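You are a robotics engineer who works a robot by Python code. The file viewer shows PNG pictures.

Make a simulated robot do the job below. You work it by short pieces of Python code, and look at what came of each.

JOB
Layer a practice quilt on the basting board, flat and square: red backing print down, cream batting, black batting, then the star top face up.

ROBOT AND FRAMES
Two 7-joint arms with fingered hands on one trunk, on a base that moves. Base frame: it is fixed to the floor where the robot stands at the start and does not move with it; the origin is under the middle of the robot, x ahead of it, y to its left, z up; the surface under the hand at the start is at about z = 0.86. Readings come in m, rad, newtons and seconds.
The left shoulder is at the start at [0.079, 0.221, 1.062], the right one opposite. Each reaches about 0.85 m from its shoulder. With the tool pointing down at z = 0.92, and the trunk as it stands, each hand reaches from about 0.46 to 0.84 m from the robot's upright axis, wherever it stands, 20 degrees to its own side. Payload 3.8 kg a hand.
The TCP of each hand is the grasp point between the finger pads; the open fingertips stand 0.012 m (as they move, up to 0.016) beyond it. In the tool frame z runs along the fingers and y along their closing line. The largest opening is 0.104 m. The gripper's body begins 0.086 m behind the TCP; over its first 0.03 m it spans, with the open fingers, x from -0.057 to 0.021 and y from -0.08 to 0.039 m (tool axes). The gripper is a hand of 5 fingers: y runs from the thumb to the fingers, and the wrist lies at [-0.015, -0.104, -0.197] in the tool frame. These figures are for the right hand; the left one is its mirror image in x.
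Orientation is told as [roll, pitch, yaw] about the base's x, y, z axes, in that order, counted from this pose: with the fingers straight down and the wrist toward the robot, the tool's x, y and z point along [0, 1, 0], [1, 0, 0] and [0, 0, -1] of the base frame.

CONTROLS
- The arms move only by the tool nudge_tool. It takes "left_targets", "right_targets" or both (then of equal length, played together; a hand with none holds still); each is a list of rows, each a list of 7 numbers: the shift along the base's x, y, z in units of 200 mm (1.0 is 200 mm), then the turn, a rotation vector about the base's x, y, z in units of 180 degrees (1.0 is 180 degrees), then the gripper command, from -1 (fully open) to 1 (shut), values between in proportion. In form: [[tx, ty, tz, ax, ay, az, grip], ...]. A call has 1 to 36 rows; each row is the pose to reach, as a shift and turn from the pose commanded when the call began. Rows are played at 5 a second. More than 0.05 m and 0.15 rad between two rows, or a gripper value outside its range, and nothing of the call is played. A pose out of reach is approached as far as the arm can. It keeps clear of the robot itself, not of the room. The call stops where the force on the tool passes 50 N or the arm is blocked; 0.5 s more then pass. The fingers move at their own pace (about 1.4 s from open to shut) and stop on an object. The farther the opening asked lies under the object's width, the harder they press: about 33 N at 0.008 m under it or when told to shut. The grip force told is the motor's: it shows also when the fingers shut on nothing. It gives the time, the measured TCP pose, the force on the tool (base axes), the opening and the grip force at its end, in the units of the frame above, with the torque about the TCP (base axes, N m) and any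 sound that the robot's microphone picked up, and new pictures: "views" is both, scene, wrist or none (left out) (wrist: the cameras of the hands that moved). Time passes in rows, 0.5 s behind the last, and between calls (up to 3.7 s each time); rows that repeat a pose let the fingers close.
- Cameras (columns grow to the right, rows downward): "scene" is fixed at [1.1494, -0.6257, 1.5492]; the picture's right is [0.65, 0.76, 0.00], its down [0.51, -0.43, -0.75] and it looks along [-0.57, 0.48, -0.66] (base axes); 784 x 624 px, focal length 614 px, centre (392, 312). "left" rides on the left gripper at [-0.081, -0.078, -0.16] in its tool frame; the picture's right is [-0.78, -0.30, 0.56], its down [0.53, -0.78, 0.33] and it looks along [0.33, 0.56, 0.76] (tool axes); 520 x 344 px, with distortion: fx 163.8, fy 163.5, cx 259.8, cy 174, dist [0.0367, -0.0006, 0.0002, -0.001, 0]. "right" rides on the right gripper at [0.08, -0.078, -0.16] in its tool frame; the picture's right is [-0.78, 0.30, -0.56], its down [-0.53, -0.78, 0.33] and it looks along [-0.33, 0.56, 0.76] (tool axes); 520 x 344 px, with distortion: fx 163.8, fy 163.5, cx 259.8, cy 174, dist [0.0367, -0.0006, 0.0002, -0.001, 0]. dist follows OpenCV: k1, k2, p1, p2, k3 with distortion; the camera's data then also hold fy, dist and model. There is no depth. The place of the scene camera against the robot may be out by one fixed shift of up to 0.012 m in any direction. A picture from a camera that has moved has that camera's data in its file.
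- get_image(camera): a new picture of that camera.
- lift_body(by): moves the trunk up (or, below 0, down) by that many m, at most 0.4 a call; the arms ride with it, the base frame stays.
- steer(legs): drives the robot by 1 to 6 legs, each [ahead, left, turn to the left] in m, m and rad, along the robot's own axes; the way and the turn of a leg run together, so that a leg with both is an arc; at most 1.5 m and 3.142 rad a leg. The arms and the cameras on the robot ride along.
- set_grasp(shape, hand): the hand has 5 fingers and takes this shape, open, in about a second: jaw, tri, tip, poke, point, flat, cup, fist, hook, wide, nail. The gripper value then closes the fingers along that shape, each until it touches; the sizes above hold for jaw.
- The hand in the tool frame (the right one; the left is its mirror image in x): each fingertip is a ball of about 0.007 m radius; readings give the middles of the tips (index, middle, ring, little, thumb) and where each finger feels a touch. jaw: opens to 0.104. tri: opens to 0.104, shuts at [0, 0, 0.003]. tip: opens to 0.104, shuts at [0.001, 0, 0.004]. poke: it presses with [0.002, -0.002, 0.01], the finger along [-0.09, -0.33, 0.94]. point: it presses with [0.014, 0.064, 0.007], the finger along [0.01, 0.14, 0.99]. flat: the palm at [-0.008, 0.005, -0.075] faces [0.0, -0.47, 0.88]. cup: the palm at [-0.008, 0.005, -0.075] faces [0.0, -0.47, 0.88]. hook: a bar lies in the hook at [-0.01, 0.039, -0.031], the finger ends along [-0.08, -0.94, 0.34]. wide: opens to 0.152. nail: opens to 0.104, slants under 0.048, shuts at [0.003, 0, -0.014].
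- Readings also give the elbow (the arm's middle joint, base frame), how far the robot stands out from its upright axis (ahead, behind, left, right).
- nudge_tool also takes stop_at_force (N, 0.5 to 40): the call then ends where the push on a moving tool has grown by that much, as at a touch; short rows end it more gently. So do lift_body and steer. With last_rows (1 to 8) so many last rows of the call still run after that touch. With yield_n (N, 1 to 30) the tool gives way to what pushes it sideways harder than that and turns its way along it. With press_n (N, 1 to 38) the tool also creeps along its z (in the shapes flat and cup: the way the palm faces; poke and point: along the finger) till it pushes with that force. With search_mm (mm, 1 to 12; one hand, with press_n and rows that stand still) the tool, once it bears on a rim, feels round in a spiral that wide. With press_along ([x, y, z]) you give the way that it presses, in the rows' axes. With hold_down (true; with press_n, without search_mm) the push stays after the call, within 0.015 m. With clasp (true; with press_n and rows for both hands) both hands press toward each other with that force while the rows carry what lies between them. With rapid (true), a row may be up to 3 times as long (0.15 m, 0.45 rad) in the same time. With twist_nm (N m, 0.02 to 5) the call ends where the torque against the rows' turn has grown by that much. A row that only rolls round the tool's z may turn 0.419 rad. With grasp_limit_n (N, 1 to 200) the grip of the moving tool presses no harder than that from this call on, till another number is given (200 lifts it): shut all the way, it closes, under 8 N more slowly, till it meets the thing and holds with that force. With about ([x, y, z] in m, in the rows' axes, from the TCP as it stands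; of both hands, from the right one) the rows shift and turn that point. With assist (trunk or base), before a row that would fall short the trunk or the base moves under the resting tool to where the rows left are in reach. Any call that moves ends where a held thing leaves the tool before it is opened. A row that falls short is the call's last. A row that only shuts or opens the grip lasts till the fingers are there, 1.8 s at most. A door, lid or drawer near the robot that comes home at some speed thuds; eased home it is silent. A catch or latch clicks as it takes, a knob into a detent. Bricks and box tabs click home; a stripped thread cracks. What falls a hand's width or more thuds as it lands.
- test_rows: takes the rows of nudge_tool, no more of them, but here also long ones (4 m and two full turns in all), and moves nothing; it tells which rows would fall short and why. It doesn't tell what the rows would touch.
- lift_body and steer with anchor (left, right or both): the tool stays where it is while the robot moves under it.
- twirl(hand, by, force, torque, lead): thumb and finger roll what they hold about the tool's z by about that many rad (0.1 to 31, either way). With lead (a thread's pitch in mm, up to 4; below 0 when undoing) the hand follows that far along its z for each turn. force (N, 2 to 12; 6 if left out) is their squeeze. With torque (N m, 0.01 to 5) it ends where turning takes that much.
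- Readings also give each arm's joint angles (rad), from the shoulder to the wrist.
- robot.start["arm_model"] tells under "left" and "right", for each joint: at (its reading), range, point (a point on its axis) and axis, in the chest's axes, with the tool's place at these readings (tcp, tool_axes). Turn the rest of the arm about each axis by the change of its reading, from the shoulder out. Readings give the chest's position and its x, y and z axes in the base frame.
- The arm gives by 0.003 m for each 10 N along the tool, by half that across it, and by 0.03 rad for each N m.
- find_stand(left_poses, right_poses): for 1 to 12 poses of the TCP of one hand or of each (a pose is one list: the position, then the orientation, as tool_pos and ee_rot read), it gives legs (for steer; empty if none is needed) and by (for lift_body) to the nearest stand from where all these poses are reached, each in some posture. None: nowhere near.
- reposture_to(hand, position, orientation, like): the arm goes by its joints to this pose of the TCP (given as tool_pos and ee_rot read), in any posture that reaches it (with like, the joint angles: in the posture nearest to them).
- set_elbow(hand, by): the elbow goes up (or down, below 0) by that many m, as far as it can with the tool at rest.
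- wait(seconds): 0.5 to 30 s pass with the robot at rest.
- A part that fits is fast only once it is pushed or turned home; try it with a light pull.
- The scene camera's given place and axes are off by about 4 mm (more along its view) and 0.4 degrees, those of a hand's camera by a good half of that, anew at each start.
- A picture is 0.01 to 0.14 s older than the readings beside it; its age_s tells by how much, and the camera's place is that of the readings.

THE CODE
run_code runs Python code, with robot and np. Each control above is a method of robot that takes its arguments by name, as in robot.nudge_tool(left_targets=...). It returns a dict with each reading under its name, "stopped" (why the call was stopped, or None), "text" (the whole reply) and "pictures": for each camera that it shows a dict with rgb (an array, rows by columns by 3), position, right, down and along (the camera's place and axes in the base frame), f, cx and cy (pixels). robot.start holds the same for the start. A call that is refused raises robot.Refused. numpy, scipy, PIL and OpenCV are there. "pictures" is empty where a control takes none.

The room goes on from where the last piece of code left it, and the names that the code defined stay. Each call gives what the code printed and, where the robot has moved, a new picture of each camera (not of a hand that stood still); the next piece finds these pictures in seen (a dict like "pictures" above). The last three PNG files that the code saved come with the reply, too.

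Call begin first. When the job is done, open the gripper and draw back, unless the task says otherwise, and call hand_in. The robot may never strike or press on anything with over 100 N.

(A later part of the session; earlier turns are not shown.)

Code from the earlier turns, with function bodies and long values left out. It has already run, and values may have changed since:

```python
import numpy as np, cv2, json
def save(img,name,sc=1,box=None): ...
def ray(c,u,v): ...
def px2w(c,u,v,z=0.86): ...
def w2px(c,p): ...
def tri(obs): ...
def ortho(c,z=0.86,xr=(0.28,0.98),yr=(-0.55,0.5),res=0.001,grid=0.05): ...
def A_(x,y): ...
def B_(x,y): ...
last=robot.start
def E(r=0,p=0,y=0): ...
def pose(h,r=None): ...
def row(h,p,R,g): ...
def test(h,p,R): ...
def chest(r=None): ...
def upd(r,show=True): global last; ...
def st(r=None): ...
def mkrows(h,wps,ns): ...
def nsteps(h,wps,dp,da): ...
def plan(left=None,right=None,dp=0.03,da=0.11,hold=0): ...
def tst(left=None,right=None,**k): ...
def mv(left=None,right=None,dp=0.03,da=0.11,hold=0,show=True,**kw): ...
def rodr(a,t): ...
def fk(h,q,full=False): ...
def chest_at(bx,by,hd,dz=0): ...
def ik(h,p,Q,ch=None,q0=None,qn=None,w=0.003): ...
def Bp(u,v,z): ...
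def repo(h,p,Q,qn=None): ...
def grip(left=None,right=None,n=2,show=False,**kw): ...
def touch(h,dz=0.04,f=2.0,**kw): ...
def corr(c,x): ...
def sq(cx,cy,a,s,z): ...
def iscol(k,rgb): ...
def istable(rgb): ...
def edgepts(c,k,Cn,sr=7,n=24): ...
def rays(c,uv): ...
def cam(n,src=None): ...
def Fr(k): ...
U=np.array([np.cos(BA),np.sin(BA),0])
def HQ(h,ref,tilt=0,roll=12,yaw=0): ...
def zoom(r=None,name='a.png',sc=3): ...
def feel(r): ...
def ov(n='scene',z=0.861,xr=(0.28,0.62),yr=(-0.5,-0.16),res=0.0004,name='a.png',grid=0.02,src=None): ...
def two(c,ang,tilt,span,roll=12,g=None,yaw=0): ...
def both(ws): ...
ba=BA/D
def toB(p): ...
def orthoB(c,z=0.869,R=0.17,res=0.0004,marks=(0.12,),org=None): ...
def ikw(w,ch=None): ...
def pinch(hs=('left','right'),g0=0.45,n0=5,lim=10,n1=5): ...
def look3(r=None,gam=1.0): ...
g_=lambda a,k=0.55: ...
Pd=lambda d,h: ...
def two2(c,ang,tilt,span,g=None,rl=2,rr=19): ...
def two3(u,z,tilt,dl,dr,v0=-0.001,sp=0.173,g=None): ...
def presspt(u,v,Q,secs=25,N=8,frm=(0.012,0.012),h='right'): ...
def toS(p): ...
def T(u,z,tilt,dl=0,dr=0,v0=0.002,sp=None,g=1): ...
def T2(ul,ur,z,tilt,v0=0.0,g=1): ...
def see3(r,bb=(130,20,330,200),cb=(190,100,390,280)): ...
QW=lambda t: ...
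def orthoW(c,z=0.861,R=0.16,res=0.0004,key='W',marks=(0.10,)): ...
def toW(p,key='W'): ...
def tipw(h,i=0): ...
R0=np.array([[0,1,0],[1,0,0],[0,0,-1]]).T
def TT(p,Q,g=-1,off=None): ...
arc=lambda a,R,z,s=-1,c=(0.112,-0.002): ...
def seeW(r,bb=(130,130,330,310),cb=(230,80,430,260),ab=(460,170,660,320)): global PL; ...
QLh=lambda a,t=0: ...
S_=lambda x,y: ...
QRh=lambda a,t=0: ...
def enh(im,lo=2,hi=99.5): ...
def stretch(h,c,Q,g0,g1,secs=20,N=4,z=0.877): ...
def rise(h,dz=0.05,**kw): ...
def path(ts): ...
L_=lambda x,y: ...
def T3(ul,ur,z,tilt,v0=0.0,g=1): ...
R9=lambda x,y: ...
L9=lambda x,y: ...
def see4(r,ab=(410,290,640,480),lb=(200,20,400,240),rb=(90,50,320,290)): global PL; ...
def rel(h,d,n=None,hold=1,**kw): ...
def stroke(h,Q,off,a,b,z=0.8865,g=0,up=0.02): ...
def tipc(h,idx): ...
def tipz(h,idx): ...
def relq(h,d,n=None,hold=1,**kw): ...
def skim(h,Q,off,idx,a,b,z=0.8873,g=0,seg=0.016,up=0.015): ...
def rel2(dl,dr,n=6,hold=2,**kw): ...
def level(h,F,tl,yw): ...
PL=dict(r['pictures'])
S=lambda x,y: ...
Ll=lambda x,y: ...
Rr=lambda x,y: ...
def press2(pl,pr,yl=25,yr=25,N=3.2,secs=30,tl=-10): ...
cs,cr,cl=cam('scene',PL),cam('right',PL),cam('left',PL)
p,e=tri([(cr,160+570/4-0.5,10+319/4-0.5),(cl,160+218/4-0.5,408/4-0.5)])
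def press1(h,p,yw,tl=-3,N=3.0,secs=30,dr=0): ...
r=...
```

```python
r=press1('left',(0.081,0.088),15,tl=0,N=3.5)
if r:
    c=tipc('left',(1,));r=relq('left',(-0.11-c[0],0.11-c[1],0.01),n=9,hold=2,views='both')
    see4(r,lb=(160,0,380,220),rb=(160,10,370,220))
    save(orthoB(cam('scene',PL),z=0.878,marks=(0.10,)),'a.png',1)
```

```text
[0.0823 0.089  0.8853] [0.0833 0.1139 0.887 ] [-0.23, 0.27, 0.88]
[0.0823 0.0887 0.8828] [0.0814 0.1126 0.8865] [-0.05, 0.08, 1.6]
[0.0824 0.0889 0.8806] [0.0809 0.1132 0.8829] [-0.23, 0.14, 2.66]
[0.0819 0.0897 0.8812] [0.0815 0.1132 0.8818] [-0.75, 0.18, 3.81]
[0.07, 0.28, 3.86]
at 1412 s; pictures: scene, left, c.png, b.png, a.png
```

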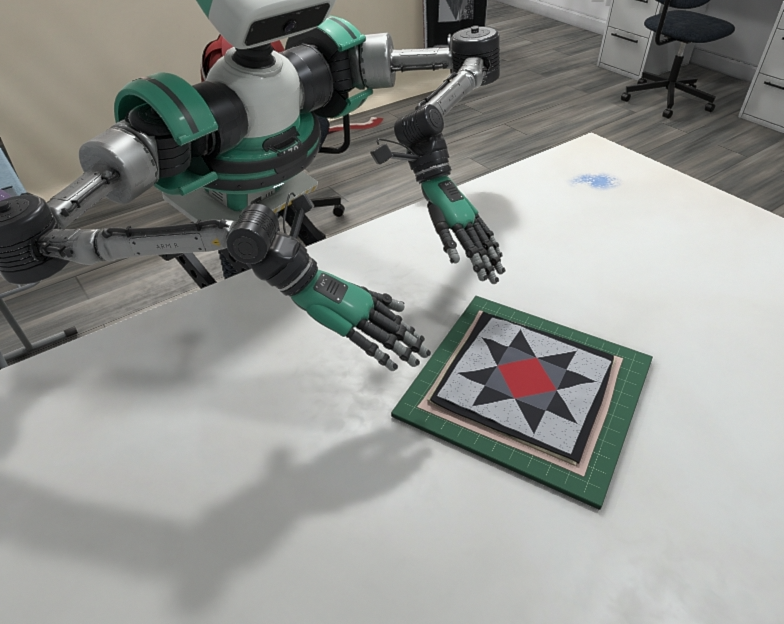

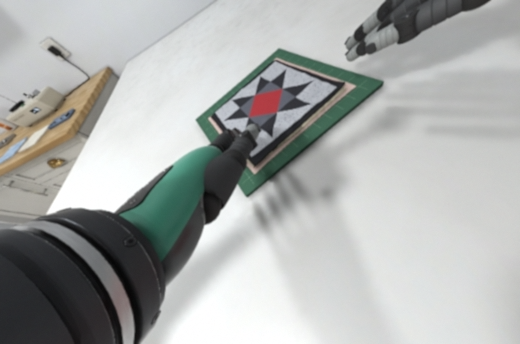

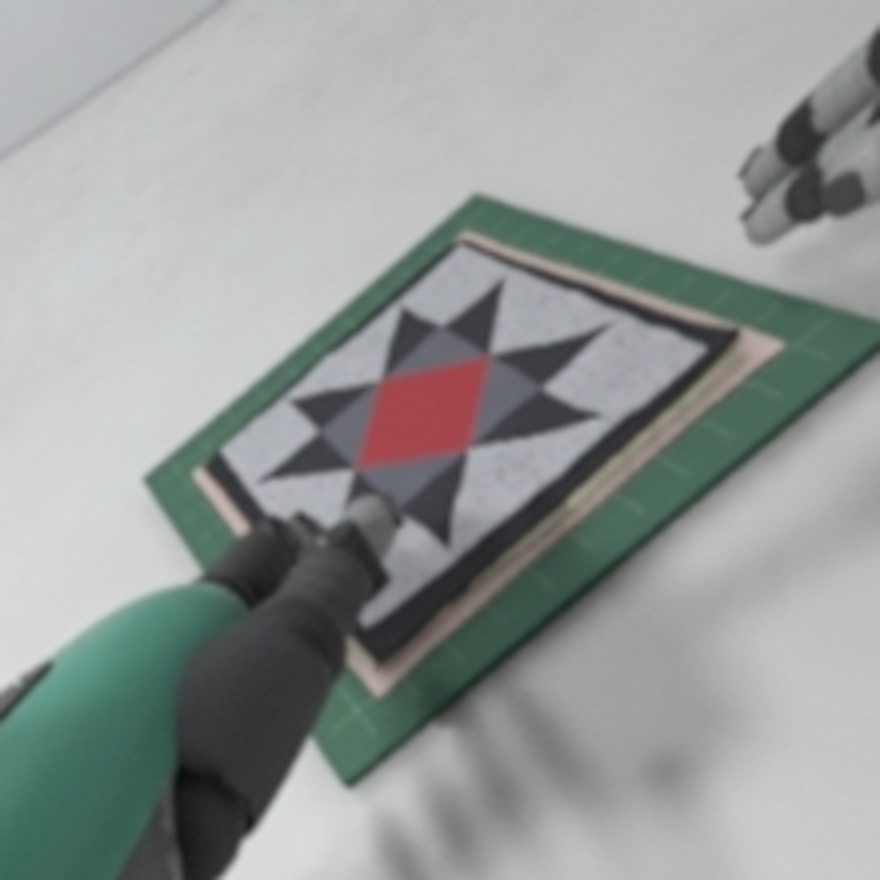

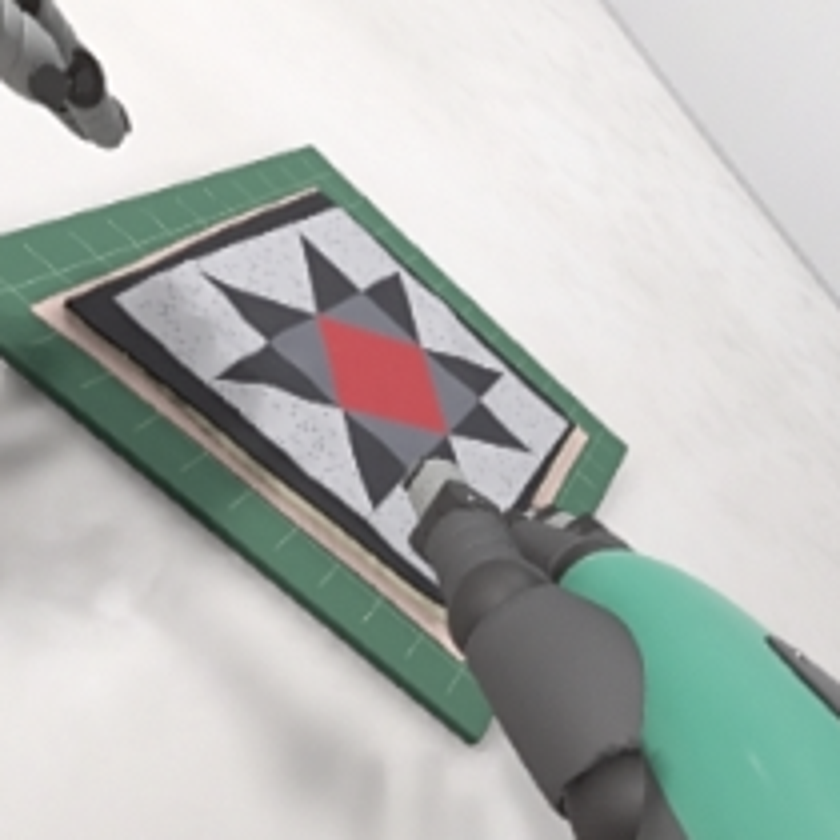

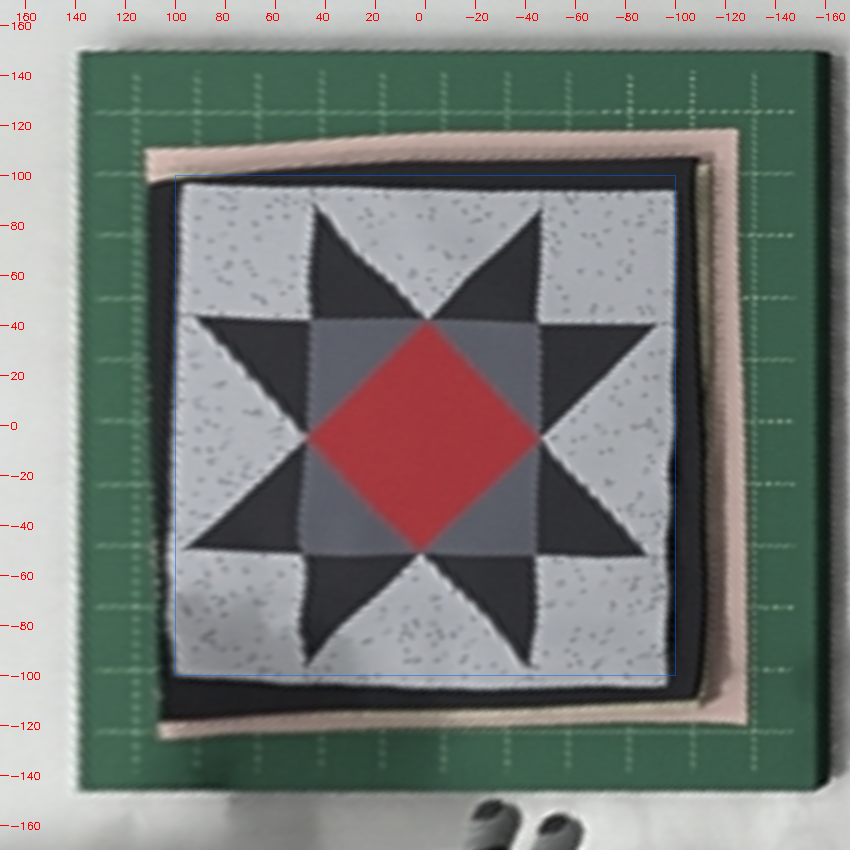

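```python
pl,Ql=pose('left');pr,Qr=pose('right')
L=[(pl+[0,0,0.06],Ql,-1),(Bp(-0.22,0.20,1.05),HQ('left',ba,10,2,15),-1)]
R_=[(pr+[0,0,0.06],Qr,-1),(Bp(-0.22,-0.20,1.05),HQ('right',ba,10,2,15),-1)]
print(tst(left=L,right=R_,dp=0.04)[:300])
r=mv(left=L,right=R_,dp=0.025,hold=2,show=False)
for h in ('left','right'):
    r=upd(robot.set_grasp(shape='jaw',hand=h),False)
r=upd(robot.wait(seconds=15),False)
r=grip(left=-1,right=-1,n=2,show=True,views='both')
PL=dict(r['pictures'])
save(g_(PL['scene']['rgb'],0.85),'b.png',4,(385,285,665,515))
save(orthoB(cam('scene',PL),z=0.878,marks=(0.10,)),'a.png',1)
save(orthoB(cam('scene',PL),z=0.870,marks=(0.12,0.15)),'c.png',1)
```

```text
every row is in reach
t 1432.5 stopped: None
   left [0.5478 0.0422 1.0513] [ 0.5 -9.2  5.1] F [-0.4, 0.1, -1.0] w 0.0964 gf 0.0 q [ 2.21  0.68 -1.54  2.08  1.22 -1.44  1.31]
   right [ 0.6885 -0.336   1.0497] [-0.5 -9.8 35.7] F [1.0, -0.2, 0.1] w 0.103 gf 0.1 q [ 1.63  1.4  -0.99  1.74  1.66 -1.18 -0.06]
at 1433 s; pictures: scene, right, left, b.png, a.png, c.png
```

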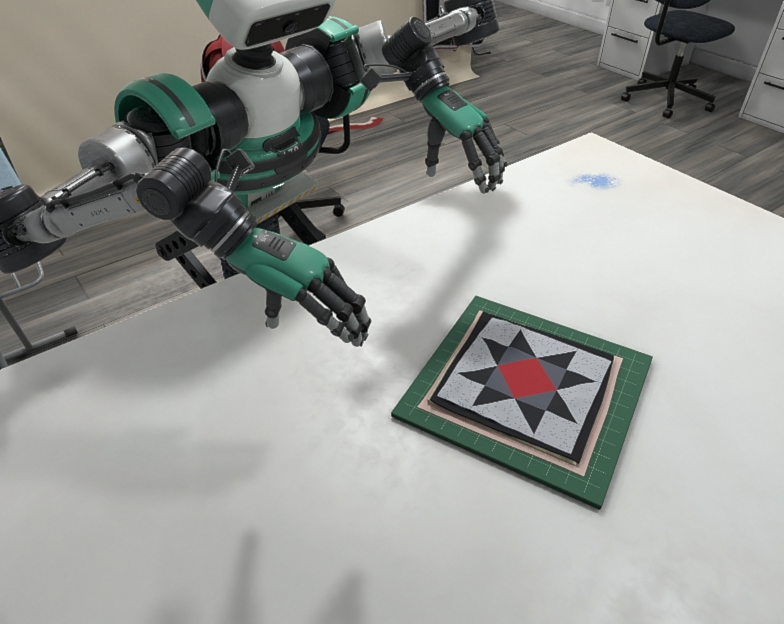

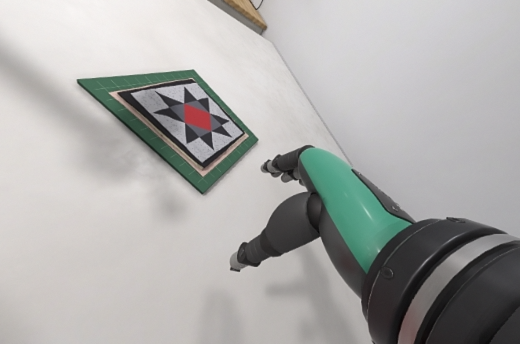

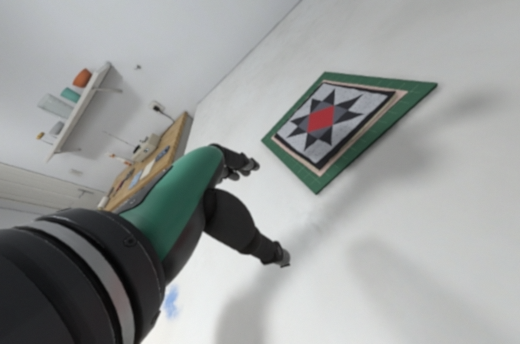

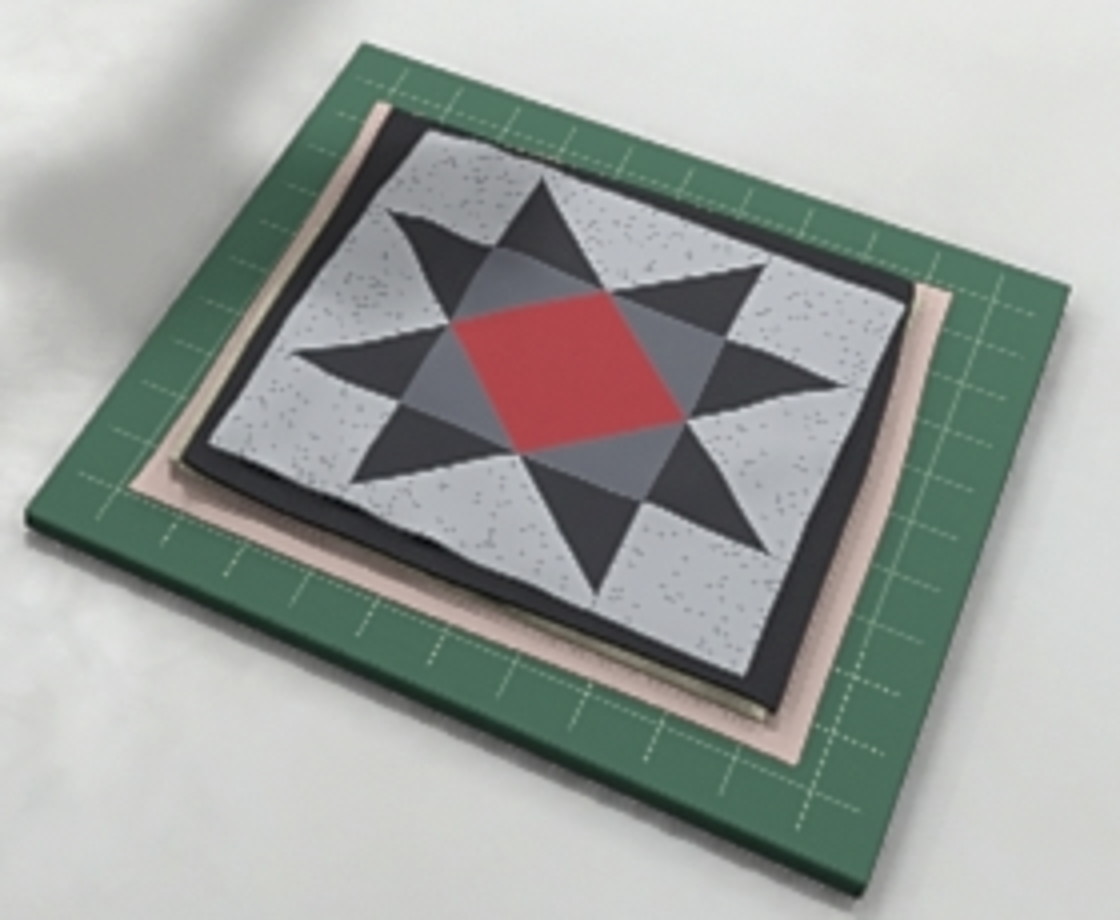

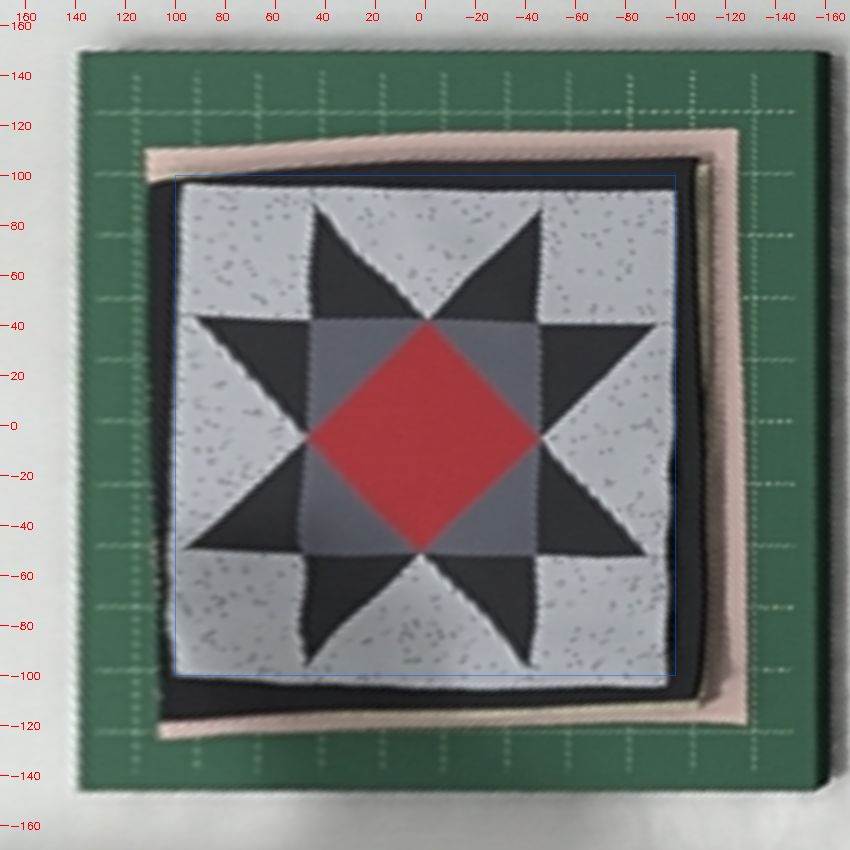

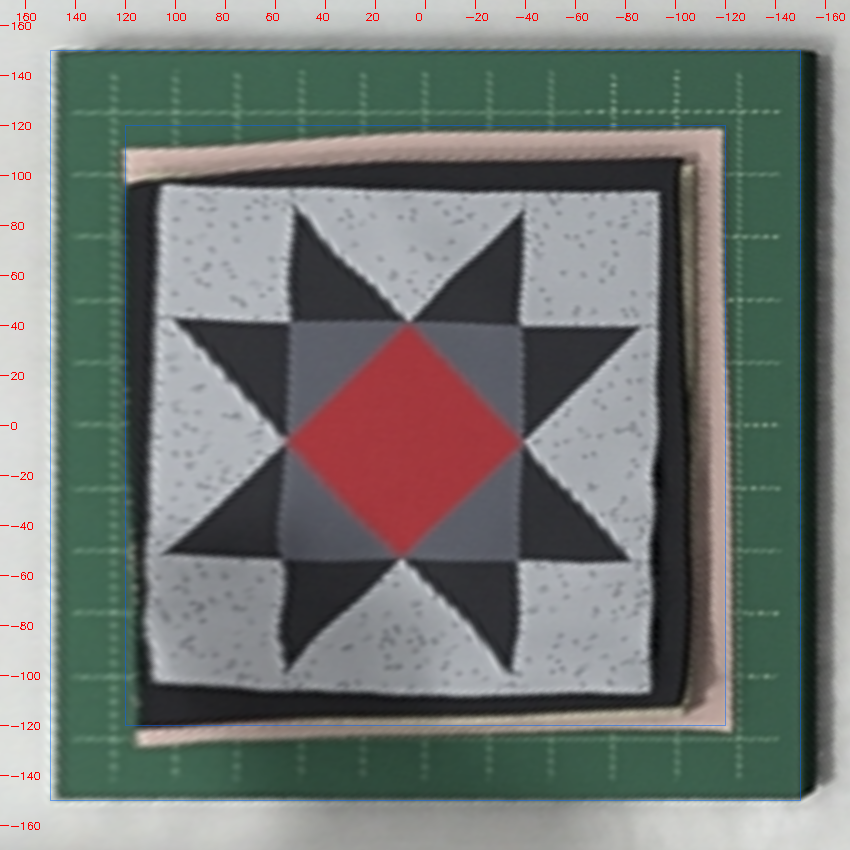

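Request:
hand_in()

```text
Handed in.
```

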